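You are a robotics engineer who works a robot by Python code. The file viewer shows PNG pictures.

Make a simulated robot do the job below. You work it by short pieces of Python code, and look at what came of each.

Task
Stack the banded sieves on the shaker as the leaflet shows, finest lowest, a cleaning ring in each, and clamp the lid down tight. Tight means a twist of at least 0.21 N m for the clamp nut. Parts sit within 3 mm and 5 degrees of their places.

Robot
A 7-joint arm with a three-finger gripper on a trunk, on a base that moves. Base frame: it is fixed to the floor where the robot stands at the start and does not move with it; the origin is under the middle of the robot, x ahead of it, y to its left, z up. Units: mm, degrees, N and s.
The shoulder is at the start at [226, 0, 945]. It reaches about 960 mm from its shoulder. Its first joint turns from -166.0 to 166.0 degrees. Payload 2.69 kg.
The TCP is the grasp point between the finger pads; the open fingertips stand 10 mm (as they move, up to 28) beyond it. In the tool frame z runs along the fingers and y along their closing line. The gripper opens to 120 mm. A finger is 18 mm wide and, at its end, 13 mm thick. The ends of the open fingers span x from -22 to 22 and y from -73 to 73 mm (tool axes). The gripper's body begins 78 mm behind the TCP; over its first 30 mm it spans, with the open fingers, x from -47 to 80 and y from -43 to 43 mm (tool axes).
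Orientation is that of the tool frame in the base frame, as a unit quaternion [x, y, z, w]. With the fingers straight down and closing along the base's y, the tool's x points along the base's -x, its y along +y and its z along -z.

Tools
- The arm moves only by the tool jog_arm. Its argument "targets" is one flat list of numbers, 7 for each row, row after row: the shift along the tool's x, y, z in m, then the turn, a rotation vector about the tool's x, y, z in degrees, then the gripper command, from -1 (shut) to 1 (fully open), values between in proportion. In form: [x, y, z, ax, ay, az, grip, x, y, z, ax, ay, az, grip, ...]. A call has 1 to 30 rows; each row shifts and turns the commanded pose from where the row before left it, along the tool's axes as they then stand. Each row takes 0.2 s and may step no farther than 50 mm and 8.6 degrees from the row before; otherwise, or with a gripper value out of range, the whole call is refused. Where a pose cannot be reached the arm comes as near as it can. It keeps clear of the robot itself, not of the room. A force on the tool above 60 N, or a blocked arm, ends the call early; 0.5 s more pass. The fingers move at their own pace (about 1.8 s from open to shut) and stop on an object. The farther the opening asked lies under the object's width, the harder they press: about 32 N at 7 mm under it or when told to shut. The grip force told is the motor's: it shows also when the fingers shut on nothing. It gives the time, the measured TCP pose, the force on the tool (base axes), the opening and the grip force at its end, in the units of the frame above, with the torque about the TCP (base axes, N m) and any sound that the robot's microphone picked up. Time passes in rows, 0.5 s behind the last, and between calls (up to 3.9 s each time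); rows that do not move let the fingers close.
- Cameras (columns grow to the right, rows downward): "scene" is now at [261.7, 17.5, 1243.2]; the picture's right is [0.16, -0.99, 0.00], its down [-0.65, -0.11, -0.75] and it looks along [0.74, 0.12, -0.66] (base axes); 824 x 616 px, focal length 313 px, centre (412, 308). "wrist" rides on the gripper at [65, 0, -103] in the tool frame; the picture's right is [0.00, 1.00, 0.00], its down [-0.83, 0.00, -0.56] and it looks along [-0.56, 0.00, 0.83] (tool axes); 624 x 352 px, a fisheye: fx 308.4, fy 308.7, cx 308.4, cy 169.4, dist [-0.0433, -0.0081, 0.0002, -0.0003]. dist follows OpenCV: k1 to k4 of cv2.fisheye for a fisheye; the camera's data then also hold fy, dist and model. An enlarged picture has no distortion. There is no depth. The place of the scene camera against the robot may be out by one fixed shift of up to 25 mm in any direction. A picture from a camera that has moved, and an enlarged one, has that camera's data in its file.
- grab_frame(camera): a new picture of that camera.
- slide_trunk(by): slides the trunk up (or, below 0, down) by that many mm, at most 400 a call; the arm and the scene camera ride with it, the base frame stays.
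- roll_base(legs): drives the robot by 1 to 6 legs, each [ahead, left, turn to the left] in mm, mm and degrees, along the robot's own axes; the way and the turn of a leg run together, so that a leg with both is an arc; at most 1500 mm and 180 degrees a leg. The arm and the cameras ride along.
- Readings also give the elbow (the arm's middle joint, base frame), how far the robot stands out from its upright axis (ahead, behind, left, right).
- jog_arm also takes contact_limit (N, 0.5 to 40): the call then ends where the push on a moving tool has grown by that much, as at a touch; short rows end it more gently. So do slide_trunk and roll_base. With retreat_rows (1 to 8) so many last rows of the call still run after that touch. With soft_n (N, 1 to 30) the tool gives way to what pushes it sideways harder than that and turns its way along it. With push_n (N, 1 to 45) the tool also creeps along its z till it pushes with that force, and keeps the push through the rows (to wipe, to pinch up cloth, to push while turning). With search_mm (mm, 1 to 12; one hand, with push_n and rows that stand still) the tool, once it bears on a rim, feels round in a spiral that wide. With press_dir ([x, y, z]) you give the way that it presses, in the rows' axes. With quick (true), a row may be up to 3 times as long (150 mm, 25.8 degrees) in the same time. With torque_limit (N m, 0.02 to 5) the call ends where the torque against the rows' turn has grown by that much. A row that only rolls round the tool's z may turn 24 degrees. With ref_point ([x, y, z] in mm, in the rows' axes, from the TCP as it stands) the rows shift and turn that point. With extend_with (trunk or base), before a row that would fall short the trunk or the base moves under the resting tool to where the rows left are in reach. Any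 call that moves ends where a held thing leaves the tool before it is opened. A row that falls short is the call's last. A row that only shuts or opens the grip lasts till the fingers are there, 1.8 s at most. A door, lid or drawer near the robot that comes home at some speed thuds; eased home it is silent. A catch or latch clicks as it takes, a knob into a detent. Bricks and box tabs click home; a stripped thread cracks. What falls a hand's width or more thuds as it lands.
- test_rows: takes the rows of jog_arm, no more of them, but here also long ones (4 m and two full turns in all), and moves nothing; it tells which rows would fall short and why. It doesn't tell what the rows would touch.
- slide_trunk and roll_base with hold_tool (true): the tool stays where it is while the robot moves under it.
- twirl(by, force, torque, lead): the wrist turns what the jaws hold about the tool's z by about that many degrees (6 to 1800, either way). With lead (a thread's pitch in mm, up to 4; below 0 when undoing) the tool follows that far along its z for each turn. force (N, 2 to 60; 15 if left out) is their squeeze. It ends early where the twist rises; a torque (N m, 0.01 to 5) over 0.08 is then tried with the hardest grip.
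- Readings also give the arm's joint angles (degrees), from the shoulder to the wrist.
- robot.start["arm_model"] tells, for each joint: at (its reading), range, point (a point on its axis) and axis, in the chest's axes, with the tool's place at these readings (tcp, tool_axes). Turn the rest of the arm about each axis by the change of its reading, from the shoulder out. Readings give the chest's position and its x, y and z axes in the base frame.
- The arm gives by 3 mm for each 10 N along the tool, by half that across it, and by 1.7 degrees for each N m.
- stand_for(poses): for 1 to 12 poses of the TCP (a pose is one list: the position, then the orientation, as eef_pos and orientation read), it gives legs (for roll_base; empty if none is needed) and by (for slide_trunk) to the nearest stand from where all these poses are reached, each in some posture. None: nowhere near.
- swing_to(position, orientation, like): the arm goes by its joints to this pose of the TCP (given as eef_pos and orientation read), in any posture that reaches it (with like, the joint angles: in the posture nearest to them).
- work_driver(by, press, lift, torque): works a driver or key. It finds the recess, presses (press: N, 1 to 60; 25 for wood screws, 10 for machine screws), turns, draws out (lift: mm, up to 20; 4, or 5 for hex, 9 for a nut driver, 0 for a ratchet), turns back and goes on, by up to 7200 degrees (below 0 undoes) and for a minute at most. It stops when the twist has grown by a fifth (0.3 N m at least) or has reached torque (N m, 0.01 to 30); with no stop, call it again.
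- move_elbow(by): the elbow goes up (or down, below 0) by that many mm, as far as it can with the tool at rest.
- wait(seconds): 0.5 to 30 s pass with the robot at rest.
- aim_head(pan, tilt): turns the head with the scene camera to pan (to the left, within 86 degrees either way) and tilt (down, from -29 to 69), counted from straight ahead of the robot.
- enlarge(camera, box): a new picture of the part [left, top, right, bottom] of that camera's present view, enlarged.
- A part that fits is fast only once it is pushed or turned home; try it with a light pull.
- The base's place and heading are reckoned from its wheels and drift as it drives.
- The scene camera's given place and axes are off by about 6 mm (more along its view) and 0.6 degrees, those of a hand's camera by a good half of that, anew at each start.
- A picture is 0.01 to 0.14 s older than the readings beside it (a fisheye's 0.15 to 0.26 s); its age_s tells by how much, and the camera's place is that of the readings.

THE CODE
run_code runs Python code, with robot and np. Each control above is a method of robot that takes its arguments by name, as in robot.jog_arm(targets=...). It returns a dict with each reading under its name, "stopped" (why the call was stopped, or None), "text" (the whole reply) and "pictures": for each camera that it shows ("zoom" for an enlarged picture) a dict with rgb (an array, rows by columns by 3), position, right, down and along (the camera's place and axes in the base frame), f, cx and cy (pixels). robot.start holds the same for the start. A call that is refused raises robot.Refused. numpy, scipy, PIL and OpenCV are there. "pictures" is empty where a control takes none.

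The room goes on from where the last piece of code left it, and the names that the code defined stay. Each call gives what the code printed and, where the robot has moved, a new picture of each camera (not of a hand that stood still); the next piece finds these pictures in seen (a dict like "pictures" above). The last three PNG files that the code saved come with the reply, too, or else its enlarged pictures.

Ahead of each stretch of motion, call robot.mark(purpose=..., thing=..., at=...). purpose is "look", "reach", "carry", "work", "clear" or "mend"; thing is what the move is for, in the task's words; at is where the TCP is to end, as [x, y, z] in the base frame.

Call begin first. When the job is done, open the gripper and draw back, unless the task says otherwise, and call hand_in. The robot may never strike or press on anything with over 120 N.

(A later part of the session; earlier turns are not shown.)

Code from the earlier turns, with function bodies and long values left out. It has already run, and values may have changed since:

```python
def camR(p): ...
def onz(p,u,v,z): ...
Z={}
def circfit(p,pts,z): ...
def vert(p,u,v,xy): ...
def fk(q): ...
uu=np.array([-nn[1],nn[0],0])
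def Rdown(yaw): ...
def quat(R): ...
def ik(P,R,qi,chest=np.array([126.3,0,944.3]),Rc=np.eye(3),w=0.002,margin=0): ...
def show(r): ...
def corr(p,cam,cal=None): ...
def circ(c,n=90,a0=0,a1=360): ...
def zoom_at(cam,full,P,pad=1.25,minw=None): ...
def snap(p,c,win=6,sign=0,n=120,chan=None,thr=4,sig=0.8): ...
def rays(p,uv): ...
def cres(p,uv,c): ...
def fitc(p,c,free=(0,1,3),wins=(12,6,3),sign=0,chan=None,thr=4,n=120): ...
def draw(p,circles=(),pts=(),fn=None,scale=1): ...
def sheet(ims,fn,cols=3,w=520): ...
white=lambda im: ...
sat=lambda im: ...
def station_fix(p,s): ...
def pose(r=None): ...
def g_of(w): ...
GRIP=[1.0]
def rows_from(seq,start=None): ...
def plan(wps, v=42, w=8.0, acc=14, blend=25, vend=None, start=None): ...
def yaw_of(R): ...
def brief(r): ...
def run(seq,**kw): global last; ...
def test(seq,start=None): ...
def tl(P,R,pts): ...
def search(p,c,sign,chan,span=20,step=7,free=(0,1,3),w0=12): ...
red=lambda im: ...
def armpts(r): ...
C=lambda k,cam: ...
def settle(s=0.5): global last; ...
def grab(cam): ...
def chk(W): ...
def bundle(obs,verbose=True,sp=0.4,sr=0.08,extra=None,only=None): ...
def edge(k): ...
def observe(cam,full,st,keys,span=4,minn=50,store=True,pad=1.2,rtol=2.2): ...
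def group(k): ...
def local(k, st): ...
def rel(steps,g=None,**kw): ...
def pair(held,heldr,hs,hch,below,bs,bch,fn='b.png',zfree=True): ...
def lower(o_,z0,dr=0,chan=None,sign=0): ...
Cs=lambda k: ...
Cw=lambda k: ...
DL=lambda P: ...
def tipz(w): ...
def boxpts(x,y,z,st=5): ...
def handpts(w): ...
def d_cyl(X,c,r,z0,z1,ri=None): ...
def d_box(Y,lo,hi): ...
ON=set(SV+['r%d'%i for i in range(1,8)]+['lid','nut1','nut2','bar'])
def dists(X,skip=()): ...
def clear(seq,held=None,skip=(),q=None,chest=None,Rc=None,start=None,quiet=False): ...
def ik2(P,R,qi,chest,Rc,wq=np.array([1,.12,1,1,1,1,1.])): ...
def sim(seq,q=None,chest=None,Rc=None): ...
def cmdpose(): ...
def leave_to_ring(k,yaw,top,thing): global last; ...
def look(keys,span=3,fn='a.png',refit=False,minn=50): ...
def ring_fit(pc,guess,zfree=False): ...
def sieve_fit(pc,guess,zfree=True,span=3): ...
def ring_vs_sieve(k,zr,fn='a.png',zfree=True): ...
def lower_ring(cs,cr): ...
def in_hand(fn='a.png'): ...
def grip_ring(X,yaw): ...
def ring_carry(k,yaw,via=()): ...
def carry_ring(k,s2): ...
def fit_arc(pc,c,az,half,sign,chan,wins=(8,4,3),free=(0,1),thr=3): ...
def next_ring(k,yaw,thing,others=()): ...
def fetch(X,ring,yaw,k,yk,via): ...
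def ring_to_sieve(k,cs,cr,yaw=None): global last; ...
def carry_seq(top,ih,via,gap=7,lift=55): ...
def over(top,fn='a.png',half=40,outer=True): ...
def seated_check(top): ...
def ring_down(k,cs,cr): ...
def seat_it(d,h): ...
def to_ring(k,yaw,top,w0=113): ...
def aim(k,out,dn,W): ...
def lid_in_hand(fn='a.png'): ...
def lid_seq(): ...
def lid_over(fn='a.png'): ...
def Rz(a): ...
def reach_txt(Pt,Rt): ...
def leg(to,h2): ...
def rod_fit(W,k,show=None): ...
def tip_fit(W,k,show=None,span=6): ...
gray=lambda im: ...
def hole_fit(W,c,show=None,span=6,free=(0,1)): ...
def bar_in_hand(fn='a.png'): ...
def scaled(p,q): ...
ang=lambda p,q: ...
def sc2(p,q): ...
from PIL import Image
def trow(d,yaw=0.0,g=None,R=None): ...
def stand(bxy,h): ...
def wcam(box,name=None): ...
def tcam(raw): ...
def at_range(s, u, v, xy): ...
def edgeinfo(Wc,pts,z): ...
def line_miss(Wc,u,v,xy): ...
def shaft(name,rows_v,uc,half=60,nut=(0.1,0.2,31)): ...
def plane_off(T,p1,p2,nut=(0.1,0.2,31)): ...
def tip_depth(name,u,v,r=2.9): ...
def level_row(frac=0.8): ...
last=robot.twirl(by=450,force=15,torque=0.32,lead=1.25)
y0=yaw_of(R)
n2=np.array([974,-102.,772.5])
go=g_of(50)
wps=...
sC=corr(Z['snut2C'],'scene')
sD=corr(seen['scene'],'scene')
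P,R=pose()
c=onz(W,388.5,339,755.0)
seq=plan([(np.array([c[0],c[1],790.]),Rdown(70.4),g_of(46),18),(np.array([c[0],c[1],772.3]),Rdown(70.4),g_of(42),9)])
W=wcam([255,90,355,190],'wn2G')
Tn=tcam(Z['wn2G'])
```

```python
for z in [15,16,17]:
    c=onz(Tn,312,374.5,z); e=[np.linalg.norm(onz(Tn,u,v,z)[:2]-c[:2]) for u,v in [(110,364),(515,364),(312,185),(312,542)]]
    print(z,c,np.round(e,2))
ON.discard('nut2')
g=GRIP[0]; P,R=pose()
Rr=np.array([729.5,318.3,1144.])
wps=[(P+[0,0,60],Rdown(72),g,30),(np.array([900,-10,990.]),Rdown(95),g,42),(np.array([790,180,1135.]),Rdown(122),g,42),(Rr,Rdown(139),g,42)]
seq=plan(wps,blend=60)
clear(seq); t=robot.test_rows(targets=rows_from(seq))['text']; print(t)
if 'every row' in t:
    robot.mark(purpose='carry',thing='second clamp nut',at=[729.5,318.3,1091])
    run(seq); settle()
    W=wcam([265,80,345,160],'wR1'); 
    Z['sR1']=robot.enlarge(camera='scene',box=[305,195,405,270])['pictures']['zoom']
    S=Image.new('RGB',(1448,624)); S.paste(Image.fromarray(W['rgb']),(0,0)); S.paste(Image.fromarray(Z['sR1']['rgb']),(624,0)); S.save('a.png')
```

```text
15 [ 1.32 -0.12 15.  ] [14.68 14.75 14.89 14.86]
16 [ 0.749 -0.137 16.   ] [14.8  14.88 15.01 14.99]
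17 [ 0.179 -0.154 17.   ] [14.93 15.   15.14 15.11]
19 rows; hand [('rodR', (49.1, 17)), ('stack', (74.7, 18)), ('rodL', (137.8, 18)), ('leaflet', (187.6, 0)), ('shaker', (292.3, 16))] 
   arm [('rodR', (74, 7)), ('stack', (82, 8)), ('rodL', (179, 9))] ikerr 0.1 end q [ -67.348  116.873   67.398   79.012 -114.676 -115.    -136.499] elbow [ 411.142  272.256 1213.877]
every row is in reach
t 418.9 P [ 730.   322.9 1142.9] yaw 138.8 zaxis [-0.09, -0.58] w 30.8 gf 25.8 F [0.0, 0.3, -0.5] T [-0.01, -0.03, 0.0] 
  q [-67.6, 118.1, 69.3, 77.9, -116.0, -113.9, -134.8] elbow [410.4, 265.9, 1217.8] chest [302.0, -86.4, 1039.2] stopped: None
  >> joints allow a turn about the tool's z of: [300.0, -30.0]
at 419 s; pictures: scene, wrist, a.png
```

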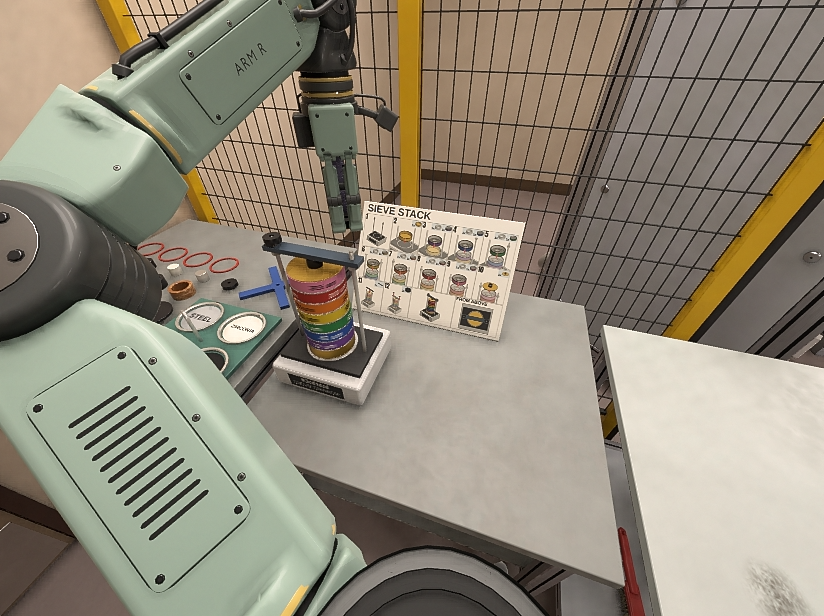

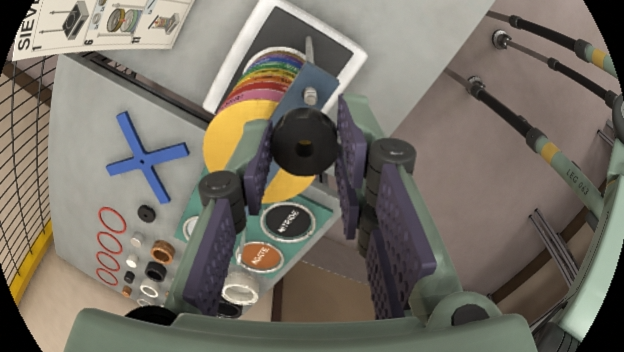

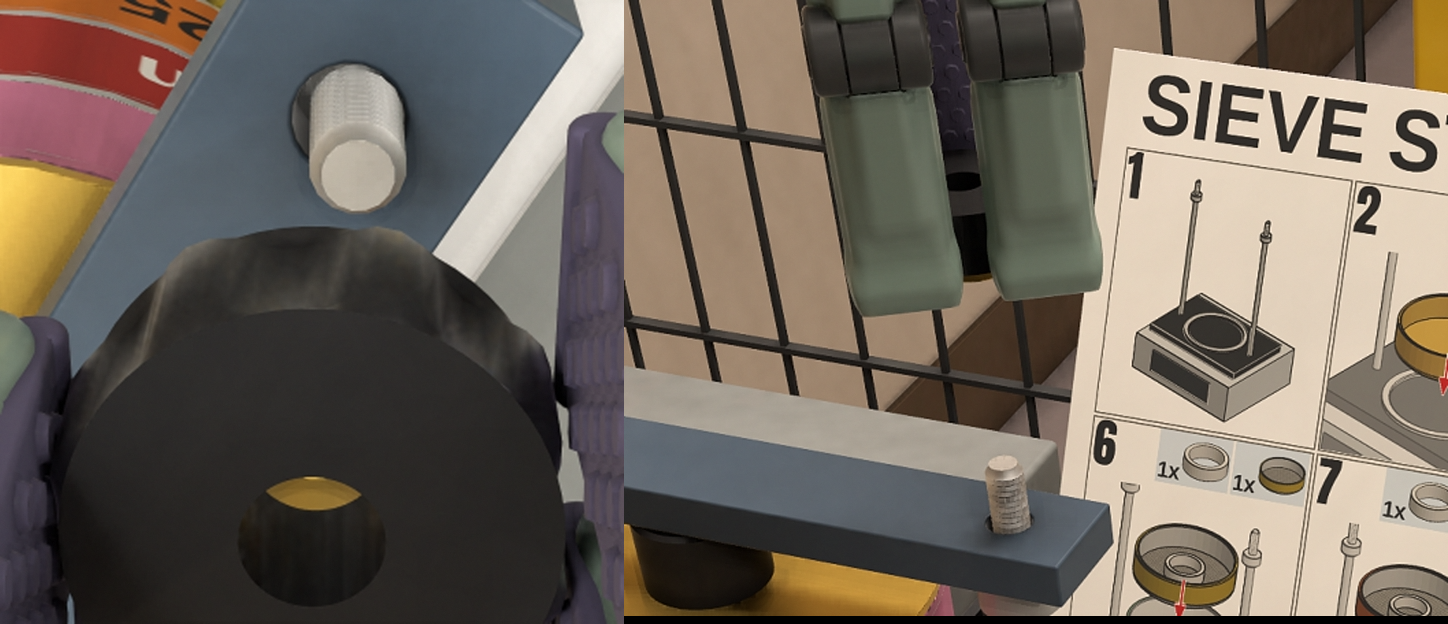

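```python
P,R=pose(); print(P,R[:,2],last['joint angles'])
for z in [1065,1066,1067,1068]:
    c=onz(W,357.5,175,z); e=[np.linalg.norm(onz(W,u,v,z)[:2]-c[:2]) for u,v in [(321,175),(394,175),(357,140),(357,210)]]
    print(z,c,np.round(e,2),R.T@(c-P))
s=corr(Z['sR1'],'scene')
tipS=onz(s,1003-624,463,1067); print('scene tip',tipS)
los=tipS[:2]-s['position'][:2]; D=np.linalg.norm(los); los/=D; lat=np.array([los[1],-los[0]])
nt=at_range(s,964-624,181,tipS[:2]); print('scene nut top',nt,'lateral(right) nut - tip',(nt-tipS)[:2]@lat, lat, 'dz',nt[2]-tipS[2])
Tn=tcam(Z['wR1']); NT=onz(Tn,312,541,16.7); print(NT, P+R@NT)
```

```text
[ 730.2  322.6 1142.9] [-0.002 -0.01  -1.   ] [-67.5, 118.1, 69.3, 77.9, -116.0, -113.9, -134.8]
1065 [ 727.888  320.849 1065.   ] [2.99 2.99 2.96 3.02] [-1.005  2.166 77.917]
1066 [ 728.18   320.607 1066.   ] [2.97 2.97 2.95 3.  ] [-0.621  2.165 76.919]
1067 [ 728.471  320.365 1067.   ] [2.96 2.96 2.93 2.98] [-0.237  2.163 75.921]
1068 [ 728.763  320.123 1068.   ] [2.94 2.94 2.91 2.97] [ 0.147  2.161 74.923]
scene tip [ 730.651  314.519 1067.   ]
scene nut top [ 730.714  314.46  1127.697] lateral(right) nut - tip 0.08626537065302319 [ 0.728 -0.685] dz 60.69724750934165
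[-0.259 -0.564 16.7  ] [ 730.349  323.027 1126.195]
at 419 s; pictures: none, as the robot has not moved
```

```python
nw=onz(W,312,541,1126.2); tw=onz(W,357.5,175,1066.5); print(nw,tw,tw-nw,(tw-nw)[:2]@lat,(tw-nw)[:2]@los)
print('cam raw axes vs reading: ', R.T@np.array(Z['wR1']['along']), R.T@np.array(Z['wR1']['right']))
WR1=W
d=tw-nw
tgt=np.array([P[0]+d[0]+0.1,P[1]+d[1]+0.2,1066.5+33.5+4.5]); print(tgt)
seq=plan([(tgt+[0,0,12],Rdown(138.8),g,14),(tgt,Rdown(138.8),g,8)])
run(seq); settle()
W=wcam([235,65,375,205],'wR2'); 
Z['wshaftR']=robot.enlarge(camera='wrist',box=[280,35,335,90])['pictures']['zoom']; Image.fromarray(Z['wshaftR']['rgb']).save('b.png')
Z['sR2']=robot.enlarge(camera='scene',box=[322,225,382,270])['pictures']['zoom']
S=Image.new('RGB',(1448,624)); S.paste(Image.fromarray(W['rgb']),(0,0)); S.paste(Image.fromarray(Z['sR2']['rgb']),(624,0)); S.save('a.png')
```

```text
[ 730.351  323.025 1126.2  ] [ 728.326  320.486 1066.5  ] [ -2.026  -2.539 -59.7  ] 0.2654645064421866 -3.2371336436058713
cam raw axes vs reading:  [-0.559 -0.001  0.829] [0.003 1.    0.003]
[ 728.274  320.261 1104.5  ]
t 420.7 P [ 728.2  319.9 1103.8] yaw 138.8 zaxis [0.01, 0.36] w 30.8 gf 25.9 F [-0.5, -0.2, -0.2] T [0.02, 0.02, 0.0] 
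  q [-70.0, 115.5, 70.6, 84.7, -114.9, -109.8, -137.0] elbow [398.5, 277.8, 1202.4] chest [302.0, -86.5, 1038.8] stopped: None
  >> joints allow a turn about the tool's z of: [310.0, -30.0]
at 421 s; pictures: scene, wrist, b.png, a.png
```

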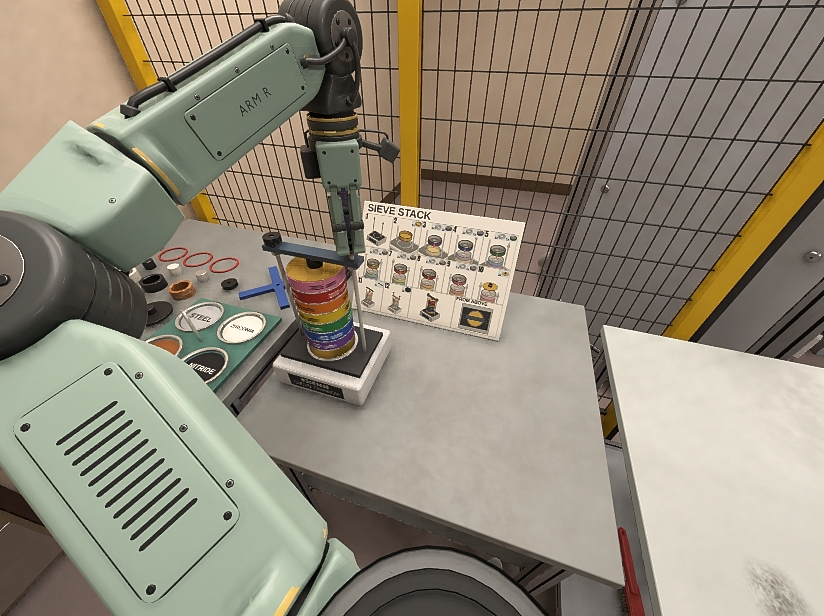

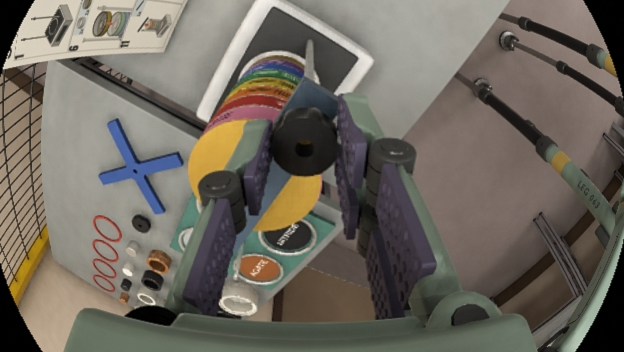

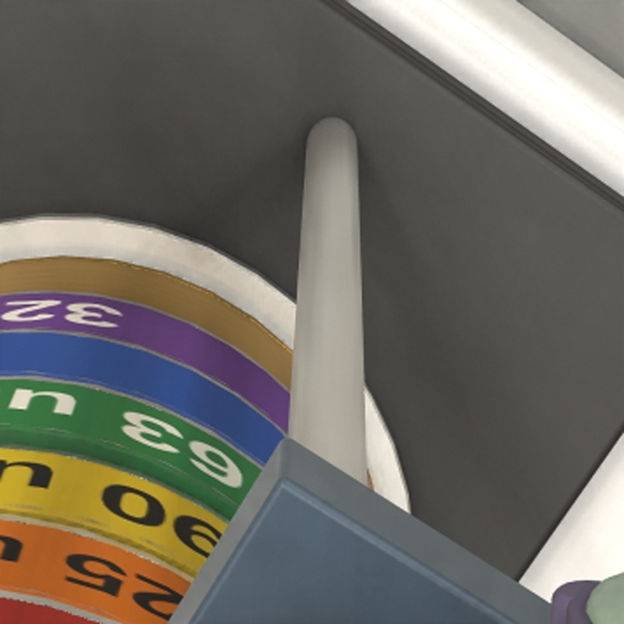

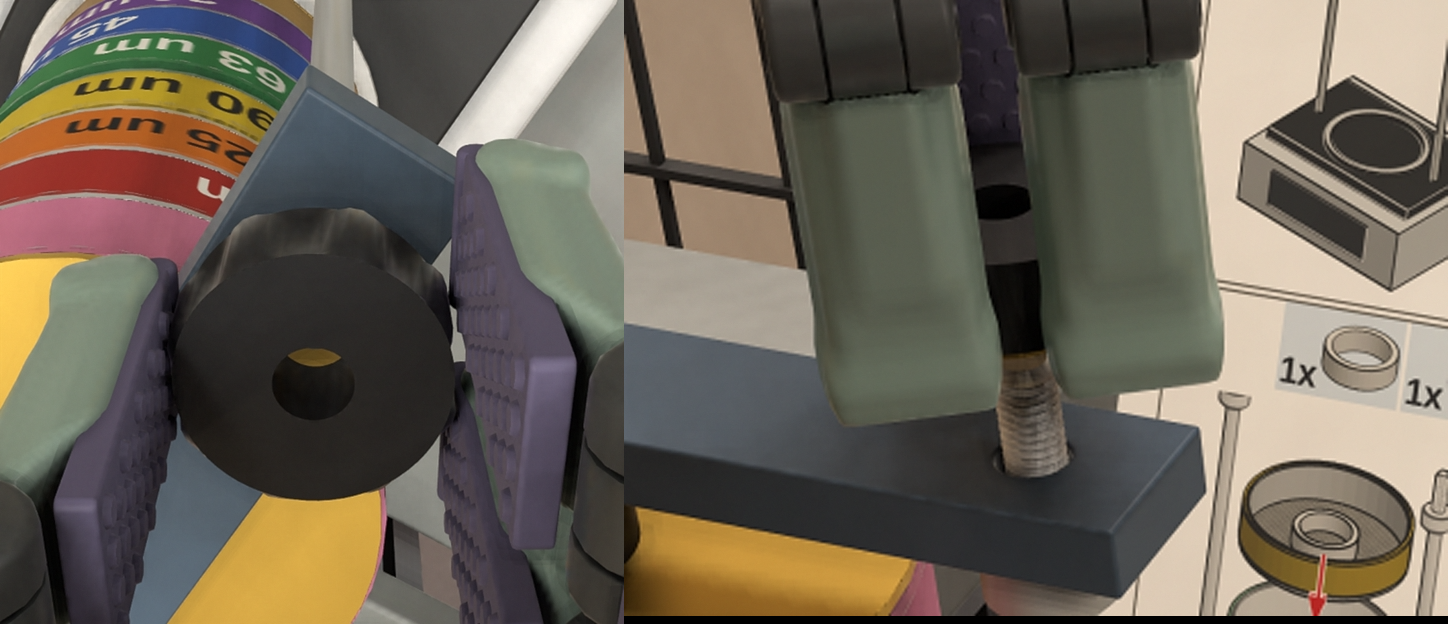

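```python
P,R=pose(); print(P,R[:,2])
s=corr(Z['sR2'],'scene')
rb=onz(s,1035.5-624,460,1052.5); los=rb[:2]-s['position'][:2]; los/=np.linalg.norm(los); lat=np.array([los[1],-los[0]])
nt=at_range(s,999-624,202,rb[:2]); print(rb,nt,'nut-rod lateral',(nt-rb)[:2]@lat)
s0=corr(Z['stipR'],'scene'); rb0=onz(s0,437,355,1052.5); t0=at_range(s0,425,257,rb0[:2]); print(rb0,t0,(t0-rb0)[:2]@lat)
T,cs=shaft('wshaftR',[150,175,200,225,250,280,380,400,420],330,48)
Tn=tcam(Z['wR2']); NT=onz(Tn,313.5,383.5,16.7); print(NT)
co=np.polyfit(cs[:,0],cs[:,1:].mean(1),1)
print(plane_off(T,(np.polyval(co,150),150),(np.polyval(co,450),450),nut=(NT[0],NT[1],33.5)))
print('by readings: tip - nut in tool',R.T@(np.r_[tw[:2],0]-np.r_[(P+R@[NT[0],NT[1],33.5])[:2],0]))
```

```text
[ 728.2  320.  1103.7] [ 0.     0.006 -1.   ]
[ 730.764  314.696 1052.5  ] [ 730.733  314.726 1088.229] nut-rod lateral -0.043488090299046475
[ 731.021  315.16  1052.5  ] [ 731.171  315.018 1066.396] 0.20640019350425548
[[150. 175. 200. 225. 250. 280. 380. 400. 420.]
 [306. 304. 302. 301. 299. 297. 291. 290. 288.]
 [357. 358. 358. 359. 360. 361. 364. 373. 365.]]
[ 0.554  0.06  16.7  ]
(array([-0.007,  1.   , -0.003]), np.float64(1.733698217866445))
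by readings: tip - nut in tool [-0.646 -0.344  0.004]
at 421 s; pictures: none, as the robot has not moved
```

```python
n_,dy=plane_off(T,(331.4,150),(326.1,450),nut=(NT[0],NT[1],33.5)); print(n_,dy)
dy=float(np.clip(dy*0.7,-0.8,0.8))
rows=[0.0001,dy/1000,0.002,0,0,0,g]+[0,0,0.002,0,0,0,g]*3+[0,0,0.0015,0,0,0,g]*4
last=robot.jog_arm(targets=rows,contact_limit=4)
print(last['text'])
Z['sR3']=robot.enlarge(camera='scene',box=[322,225,382,270])['pictures']['zoom']; Image.fromarray(Z['sR3']['rgb']).save('a.png')
W=wcam([265,105,345,185],'wR3'); TR3=tcam(Z['wR3'])
im=Z['wR3']['rgb'].astype(float); Image.fromarray(np.clip(255*(im/255)**0.6,0,255).astype('uint8')).save('b.png')
```

```text
[-0.015  1.    -0.005] 1.4213268996664365
time: 423.0
eef_pos: [728.7, 317.8, 1091.0]
orientation: [0.936, -0.352, -0.001, -0.003]
wrist_force: [0.2, -0.2, 2.3]
ft_torque: [-0.05, -0.01, -0.03]
width: 30.8
grip_force: 26.5
joint angles: [-70.6, 114.3, 70.9, 86.6, -114.3, -108.8, -137.7]
elbow: [392.8, 279.6, 1197.6]
joints allow a turn about the tool's z of: [310.0, -30.0]
trunk travel left (down, up): [-616.0, -2.0]
robot x, y, heading: [187.6, -138.4, 25.1]
stands out: [733.0, 306.0, 365.0, 306.0]
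chest position: [301.9, -86.5, 1038.9]
chest axes: [[0.9049, 0.4255, 0.0002], [-0.4255, 0.9049, 0.0001], [-0.0001, -0.0001, 1.0]]
head pan, tilt: [9.4, 41.5]
at 423 s; pictures: scene, wrist, a.png, b.png
```

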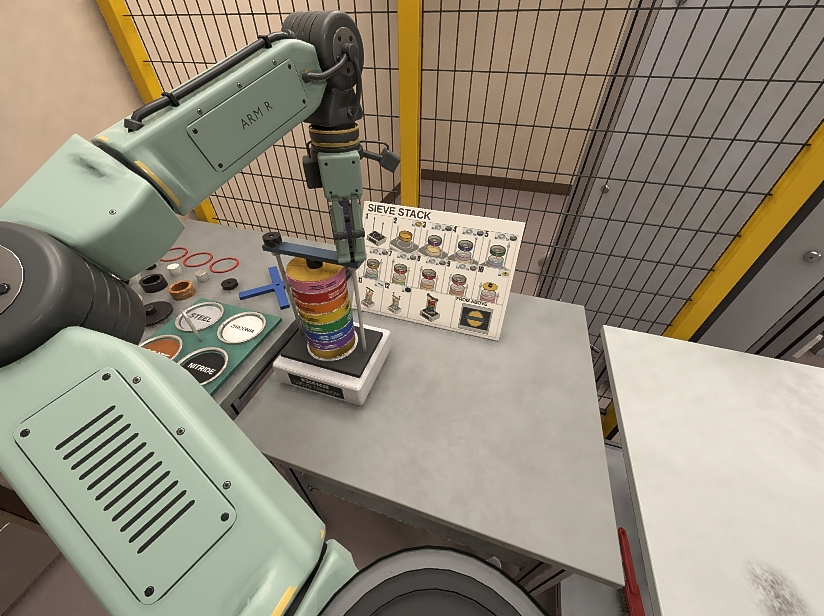

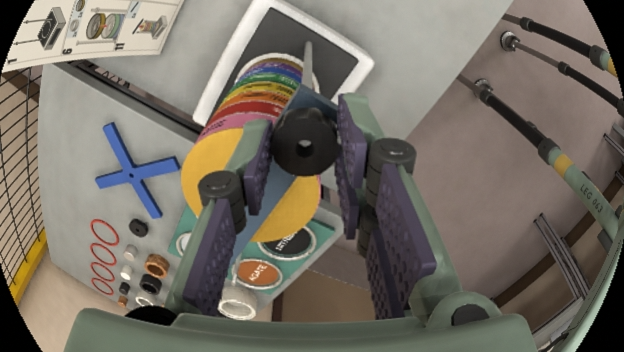

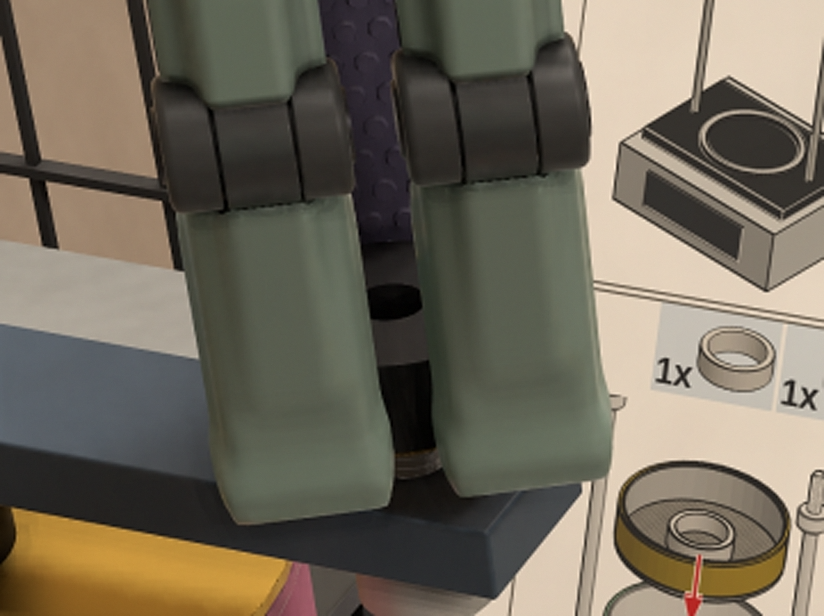

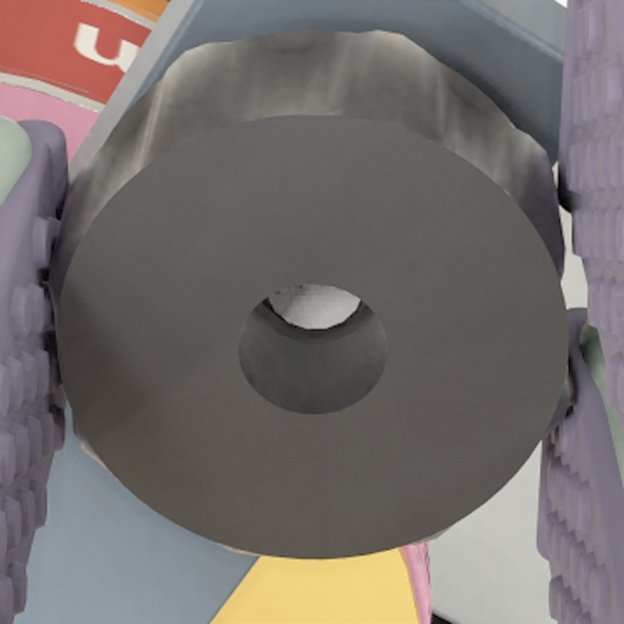

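```python
robot.mark(purpose='work',thing='second clamp nut',at=[728.7,318,1086])
prof=[6,12,18]+[24]*10+[16,8]; print(sum(prof))
rows=sum([[0,0,0,0,0,a,g] for a in prof],[])
print(robot.test_rows(targets=rows)['text'])
last=robot.jog_arm(targets=rows,push_n=3,torque_limit=0.2)
print(last['text'])
Z['sR4']=robot.enlarge(camera='scene',box=[322,230,382,275])['pictures']['zoom']; Image.fromarray(Z['sR4']['rgb']).save('a.png')
W=wcam([265,105,345,185],'wR4'); 
im=Z['wR4']['rgb'].astype(float); Image.fromarray(np.clip(255*(im/255)**0.6,0,255).astype('uint8')).save('b.png')
```

```text
300
every row is in reach
time: 426.8
eef_pos: [729.7, 317.3, 1090.5]
orientation: [0.987, 0.163, 0.002, -0.003]
wrist_force: [0.4, 0.6, 2.8]
ft_torque: [-0.2, -0.12, 0.04]
width: 30.8
grip_force: 25.8
joint angles: [-67.3, 106.6, 63.3, 86.9, -106.6, -116.3, 159.1]
elbow: [412.6, 296.5, 1156.9]
joints allow a turn about the tool's z of: [10.0, -110.0]
trunk travel left (down, up): [-616.0, -2.0]
robot x, y, heading: [187.6, -138.4, 25.1]
stands out: [772.0, 306.0, 367.0, 306.0]
chest position: [301.8, -86.5, 1038.8]
chest axes: [[0.9049, 0.4255, 0.0002], [-0.4255, 0.9049, 0.0], [-0.0002, -0.0001, 1.0]]
head pan, tilt: [9.4, 41.5]
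at 427 s; pictures: scene, wrist, a.png, b.png
```

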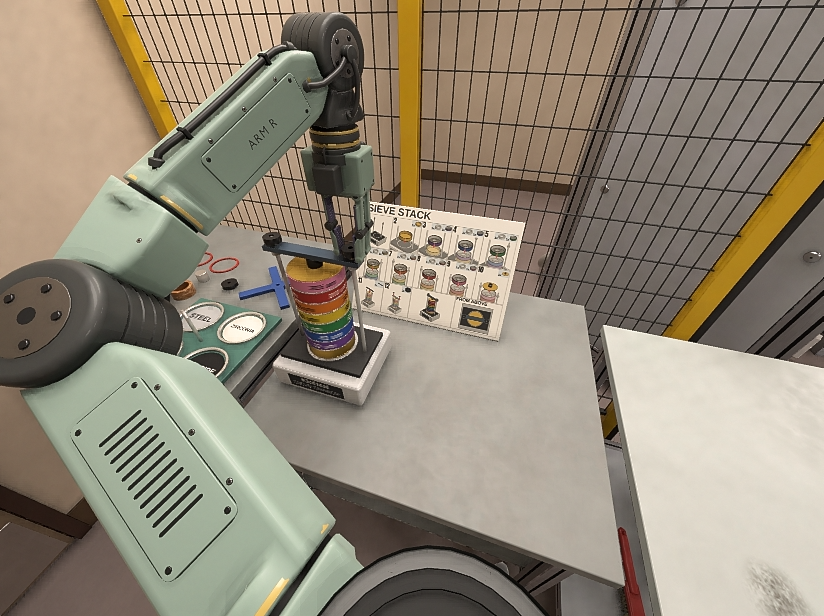

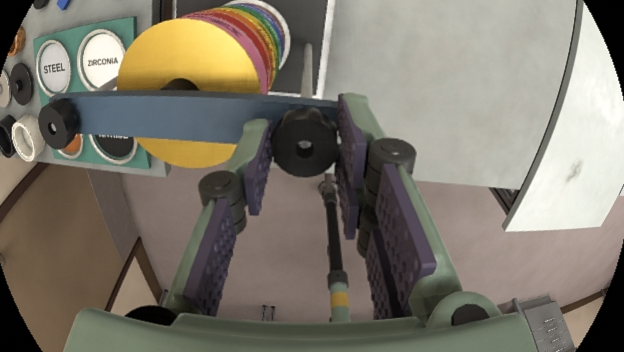

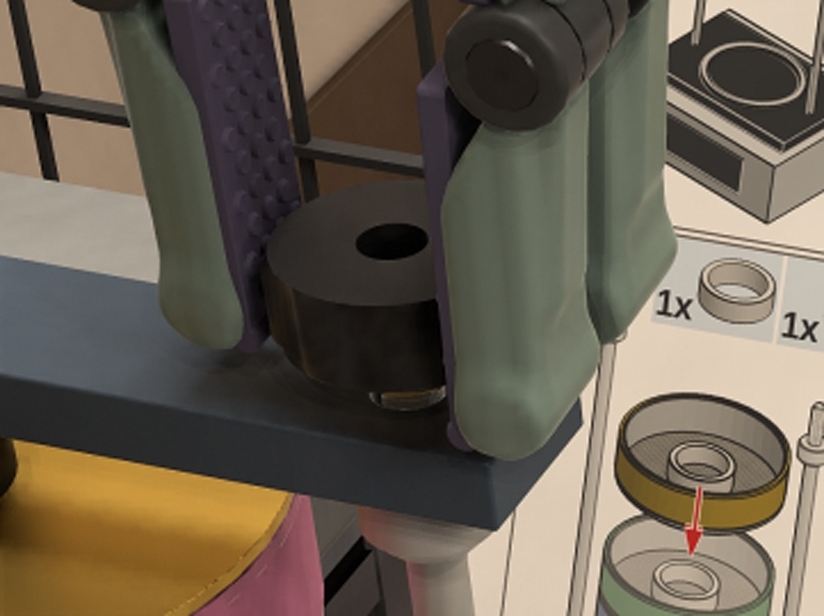

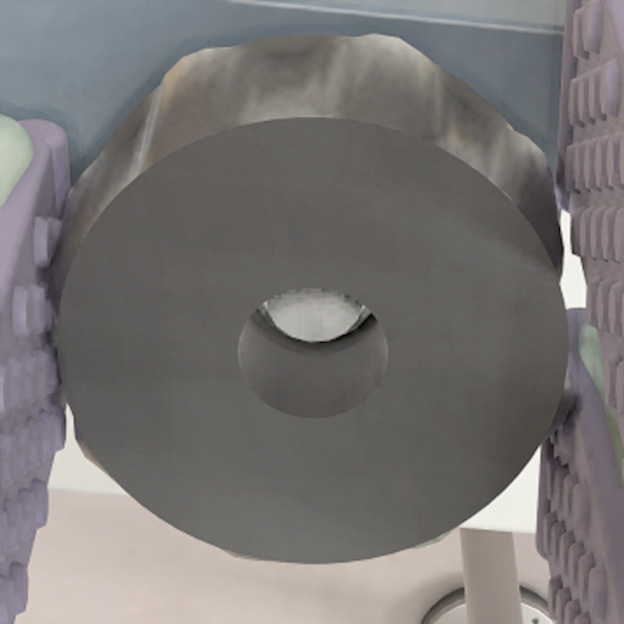

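```python
go=g_of(39); gs=g_of(24)
def cycle(back,fwd,first=None,close=True):
    rows=[0,0,0,0,0,0,go]
    def profile(a):
        mid=a-8-16-16-8; n=int(np.ceil(mid/24)); return [8,16]+[mid/n]*n+[16,8]
    pb=profile(back)
    for i,a in enumerate(pb):
        r=[0,0,0,0,0,-a,go]
        if i==0 and first is not None: r=[x+y for x,y in zip(r,list(first)+[0,0])]
        rows+=r
    if fwd:
        rows+=[0,0,0,0,0,0,gs]
        for a in profile(fwd): rows+=[0,0,a/360*1.25/1000,0,0,a,gs]
    return rows
P,R=pose()
w=R.T@np.array([-0.25,-0.1,0])
rows=cycle(285,260,first=[0,0,-0.0007,w[0],w[1]]); print(len(rows)/7)
t=robot.test_rows(targets=rows)['text']; print(t)
if 'every row' in t:
    last=robot.jog_arm(targets=rows,torque_limit=0.15); GRIP[0]=gs; brief(last)
    W=wcam([265,105,345,185],'wR5'); 
    im=Z['wR5']['rgb'].astype(float); Image.fromarray(np.clip(255*(im/255)**0.6,0,255).astype('uint8')).save('b.png')
```

```text
29.0
every row is in reach
t 434.1 P [ 728.2  317.9 1089.2] yaw -136.3 zaxis [0.06, 0.15] w 30.3 gf 24.9 F [-2.6, -2.2, 3.3] T [0.01, 0.02, 0.06] 
  q [-69.3, 110.7, 67.8, 86.8, -111.0, -111.8, 135.8] elbow [400.5, 288.4, 1178.3] chest [301.7, -86.7, 1039.3] stopped: None
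  >> joints allow a turn about the tool's z of: [30.0, -70.0]
at 434 s; pictures: scene, wrist, b.png
```

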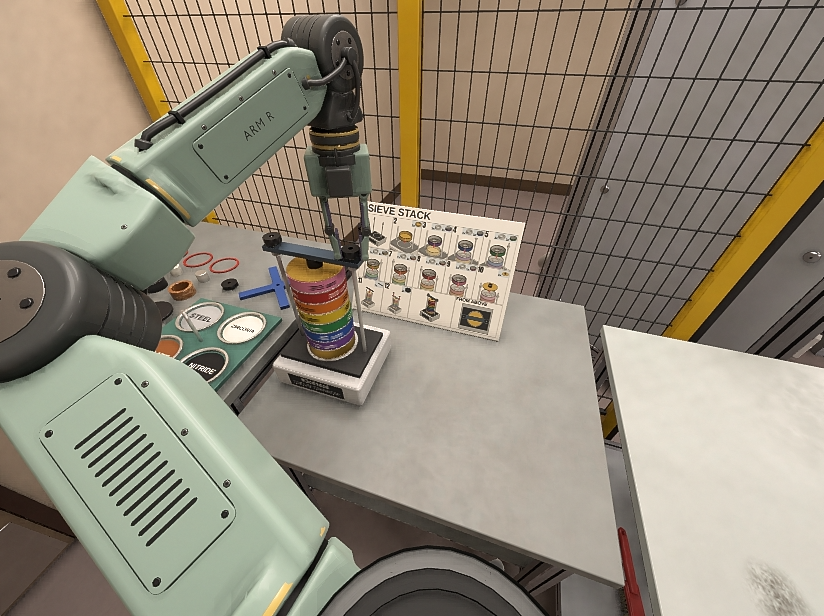

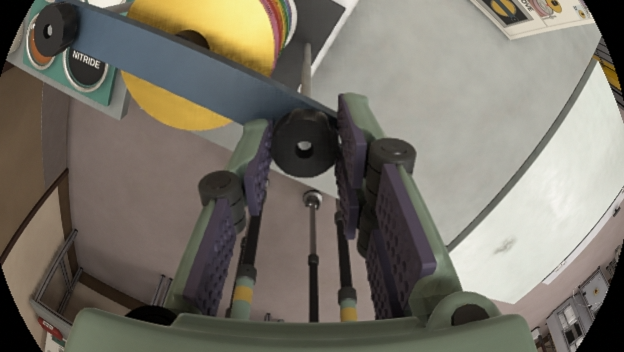

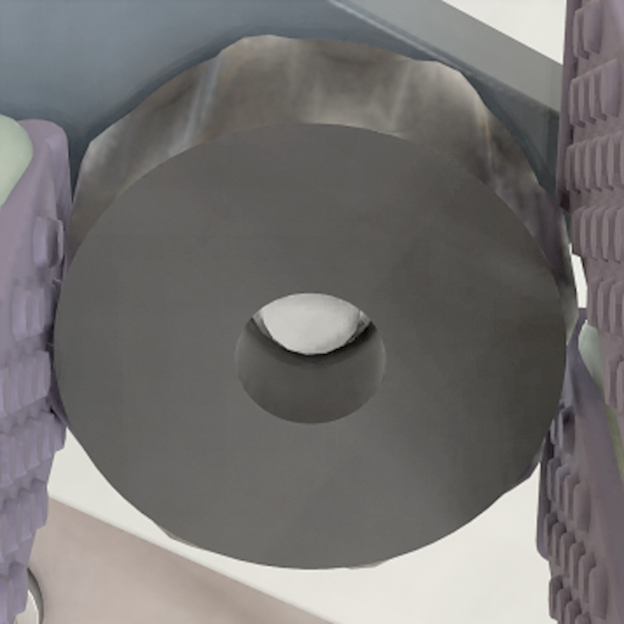

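```python
for k in range(3):
    P,R=pose(); F=np.array(last['wrist_force']); v=R.T@(np.array([F[0],F[1],0])*0.08)/1000
    rows=cycle(255 if k==0 else 250,250,first=[v[0],v[1],-0.0006 if k==0 else 0,0,0])
    t=robot.test_rows(targets=rows)['text']
    if 'every row' not in t: print(t); break
    last=robot.jog_arm(targets=rows,torque_limit=0.15); brief(last)
    if last['stopped']: break
W=wcam([265,105,345,185],'wR6'); 
im=Z['wR6']['rgb'].astype(float); Image.fromarray(np.clip(255*(im/255)**0.6,0,255).astype('uint8')).save('b.png')
Z['sR6']=robot.enlarge(camera='scene',box=[322,230,382,275])['pictures']['zoom']; Image.fromarray(Z['sR6']['rgb']).save('a.png')
```

```text
t 441.1 P [ 729.1  317.9 1087.1] yaw -131.1 zaxis [0.1, 0.05] w 30.3 gf 24.6 F [0.8, 0.0, 0.0] T [0.02, -0.02, 0.05] 
  q [-70.1, 112.1, 69.2, 87.0, -112.4, -110.3, 131.2] elbow [391.7, 286.6, 1185.9] chest [302.0, -86.4, 1038.9] stopped: None
  >> joints allow a turn about the tool's z of: [40.0, -60.0]
t 448.2 P [ 728.2  318.6 1086.3] yaw -131.3 zaxis [0.0, 0.0] w 30.9 gf 24.1 F [-1.8, -2.3, -0.4] T [-0.03, 0.02, 0.01] 
  q [-69.9, 111.8, 68.9, 87.1, -112.2, -110.6, 131.3] elbow [396.9, 285.8, 1182.9] chest [302.8, -87.4, 1037.6] stopped: None
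  >> joints allow a turn about the tool's z of: [40.0, -60.0]
t 455.2 P [ 728.4  318.3 1085. ] yaw -131.0 zaxis [0.1, 0.05] w 30.6 gf 24.8 F [-0.8, 0.0, 0.0] T [-0.01, -0.01, 0.05] 
  q [-70.0, 111.3, 68.8, 87.4, -111.9, -110.6, 130.7] elbow [394.7, 287.6, 1181.4] chest [300.9, -88.3, 1037.9] stopped: None
  >> joints allow a turn about the tool's z of: [40.0, -60.0]
at 455 s; pictures: scene, wrist, b.png, a.png
```

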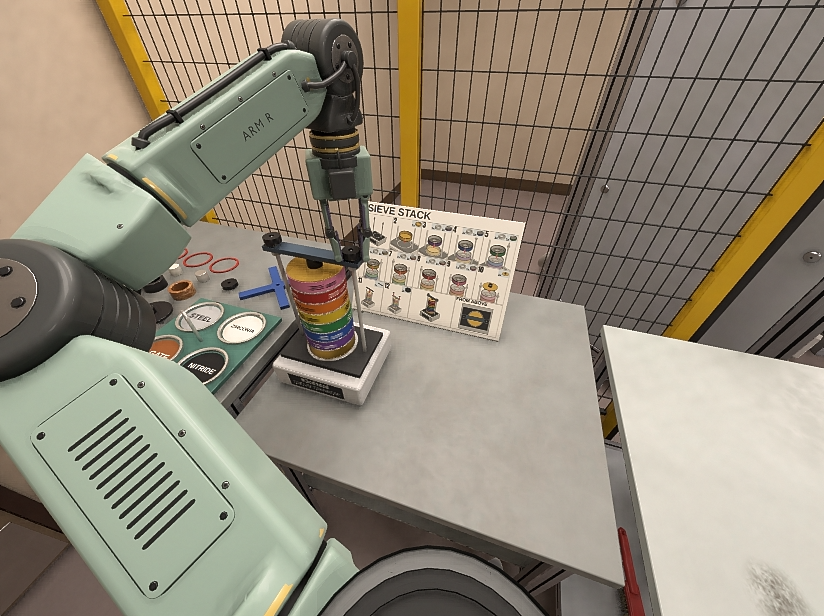

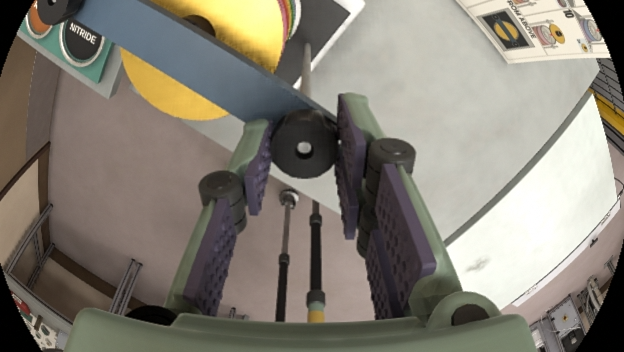

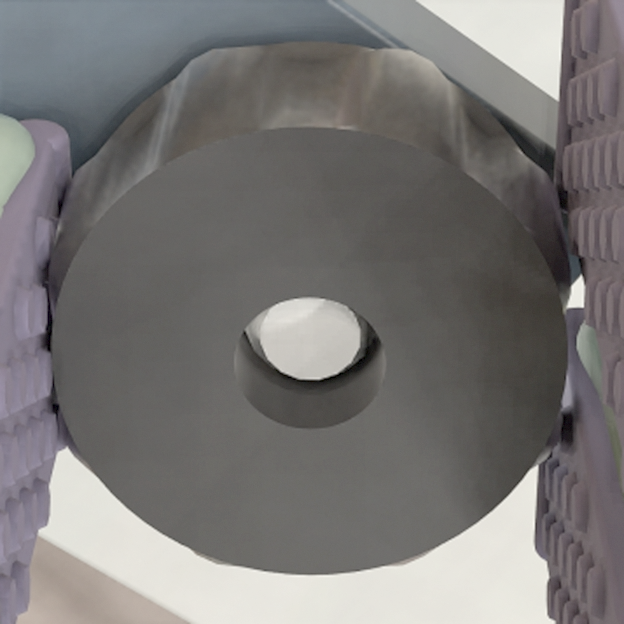

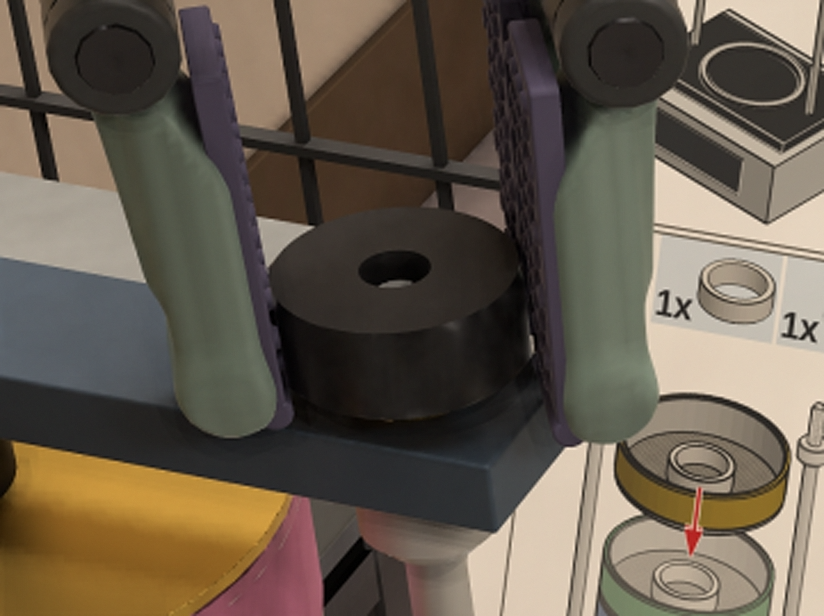

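```python
rows=cycle(130,0,first=[0,0,-0.002,0,0])
last=robot.jog_arm(targets=rows); GRIP[0]=go; brief(last)
last=robot.twirl(by=450,force=15,torque=0.32,lead=1.25)
print(last['text'])
Z['sR7']=robot.enlarge(camera='scene',box=[322,230,382,275])['pictures']['zoom']; Image.fromarray(Z['sR7']['rgb']).save('a.png')
W=wcam([265,100,345,180],'wR7'); 
im=Z['wR7']['rgb'].astype(float); Image.fromarray(np.clip(255*(im/255)**0.6,0,255).astype('uint8')).save('b.png')
```

```text
t 457.7 P [ 729.2  317.9 1086.4] yaw -1.3 zaxis [-0.11, 0.23] w 38.9 gf 0.1 F [0.3, 0.1, 0.4] T [0.0, -0.03, 0.0] 
  q [-72.1, 118.2, 75.1, 87.3, -118.1, -104.4, 4.0] elbow [388.7, 271.1, 1215.2] chest [300.9, -88.3, 1038.0] stopped: None
  >> joints allow a turn about the tool's z of: [170.0, 0.0]
time: 478.6
eef_pos: [728.2, 317.7, 1096.3]
orientation: [0.734, 0.679, 0.004, -0.004]
wrist_force: [0.3, 0.4, -0.3]
mean force: [0.24, 0.39, 0.01]
ft_torque: [-0.01, 0.01, -0.02]
width: 45.9
grip_force: 0.1
joint angles: [-68.0, 108.9, 64.8, 86.4, -108.4, -115.1, 93.1]
elbow: [407.1, 290.6, 1169.0]
trunk travel left (down, up): [-616.0, -2.0]
robot x, y, heading: [187.6, -138.4, 25.1]
stands out: [737.0, 306.0, 366.0, 306.0]
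chest position: [300.9, -88.4, 1038.0]
chest axes: [[0.9049, 0.4255, 0.0], [-0.4255, 0.9049, 0.0], [0.0, 0.0, 1.0]]
head pan, tilt: [9.4, 41.5]
fingers rolled: 103.0
strokes: 3
stopped: the twist at the wrist rose to the torque asked for
at 479 s; pictures: scene, wrist, a.png, b.png
```

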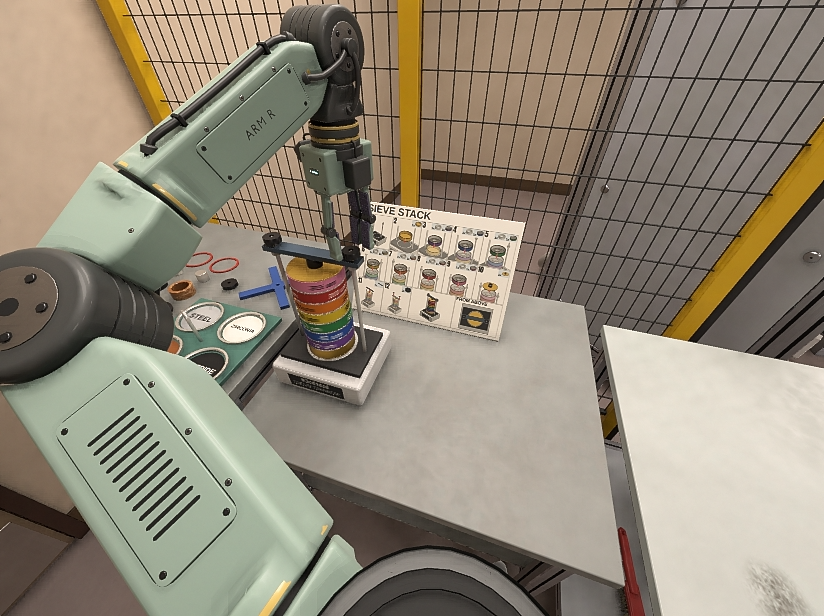

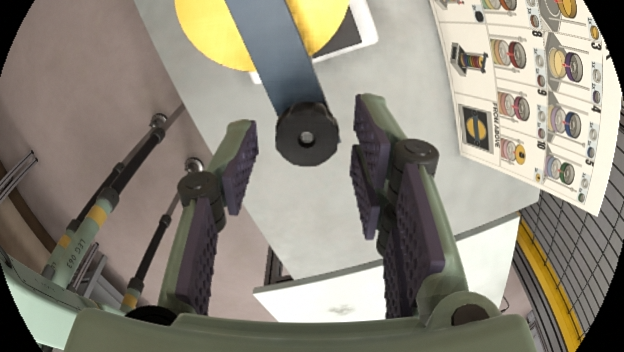

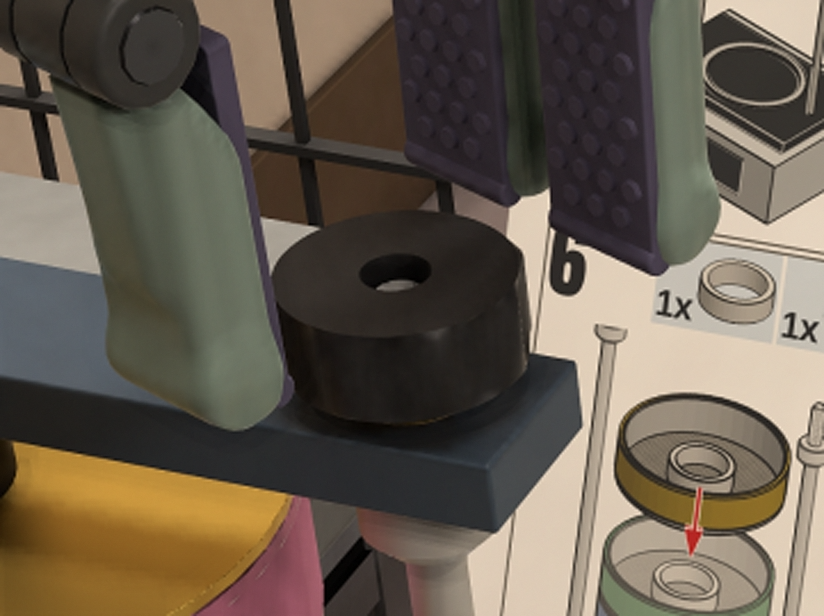

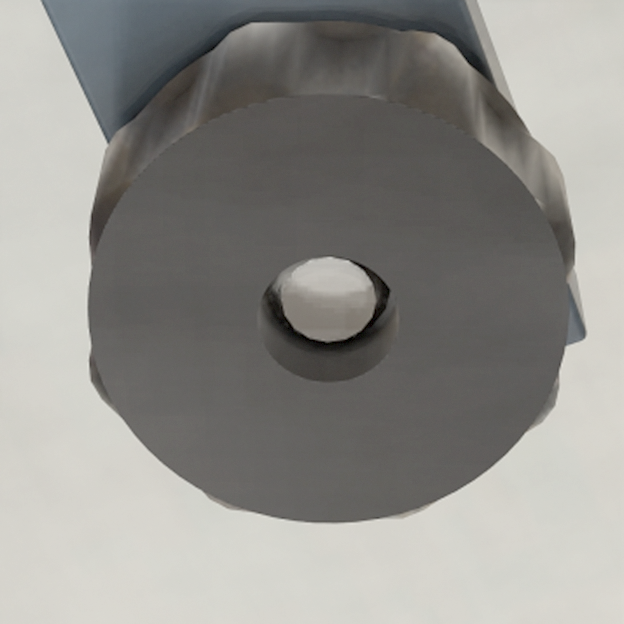

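```python
P,R=pose(); y0=yaw_of(R); print(y0)
go=g_of(70)
end=np.array([735,90,1130.])
wps=[(P+[0,0,38],Rdown(y0),g_of(52),20),(end,Rdown(y0),go,42)]
seq=plan(wps,blend=25)
for q in seq[:4]: print(q[0])
clear(seq,skip=('rodR',)); t=robot.test_rows(targets=rows_from(seq))['text']; print(t)
if 'every row' in t:
    robot.mark(purpose='clear',thing='second clamp nut',at=list(end))
    run(seq); settle()
    Z['fin']=robot.enlarge(camera='scene',box=[205,220,445,410])['pictures']['zoom']; Image.fromarray(Z['fin']['rgb']).save('a.png')
    Z['fin2']=robot.enlarge(camera='scene',box=[252,218,378,305])['pictures']['zoom']; Image.fromarray(Z['fin2']['rgb']).save('b.png')
```

```text
-94.45828525926083
[ 728.2    317.7   1105.895]
[ 728.228  316.768 1123.51 ]
[ 728.543  306.223 1133.301]
[ 729.461  275.47  1133.503]
10 rows; hand [('stack', (31.1, 0)), ('rodL', (128.1, 0)), ('shaker', (249.4, 0)), ('leaflet', (294.1, 0))] 
   arm [('stack', (195, 0)), ('rodR', (196, 0)), ('rodL', (225, 0))] ikerr 0.1 end q [ -57.87   115.43    55.875  105.148 -126.189 -112.138   57.126] elbow [ 458.698  264.884 1210.429]
every row is in reach
t 481.7 P [ 733.5   92.  1130.9] yaw -94.5 zaxis [-0.32, 0.17] w 70.1 gf 0.1 F [0.8, -0.2, -0.1] T [0.0, 0.0, 0.01] 
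  q [-61.0, 119.3, 57.9, 105.2, -128.9, -108.9, 60.2] elbow [442.9, 257.4, 1233.9] chest [300.9, -88.4, 1037.4] stopped: None
  >> joints allow a turn about the tool's z of: [110.0, -230.0]
at 482 s; pictures: scene, wrist, a.png, b.png
```

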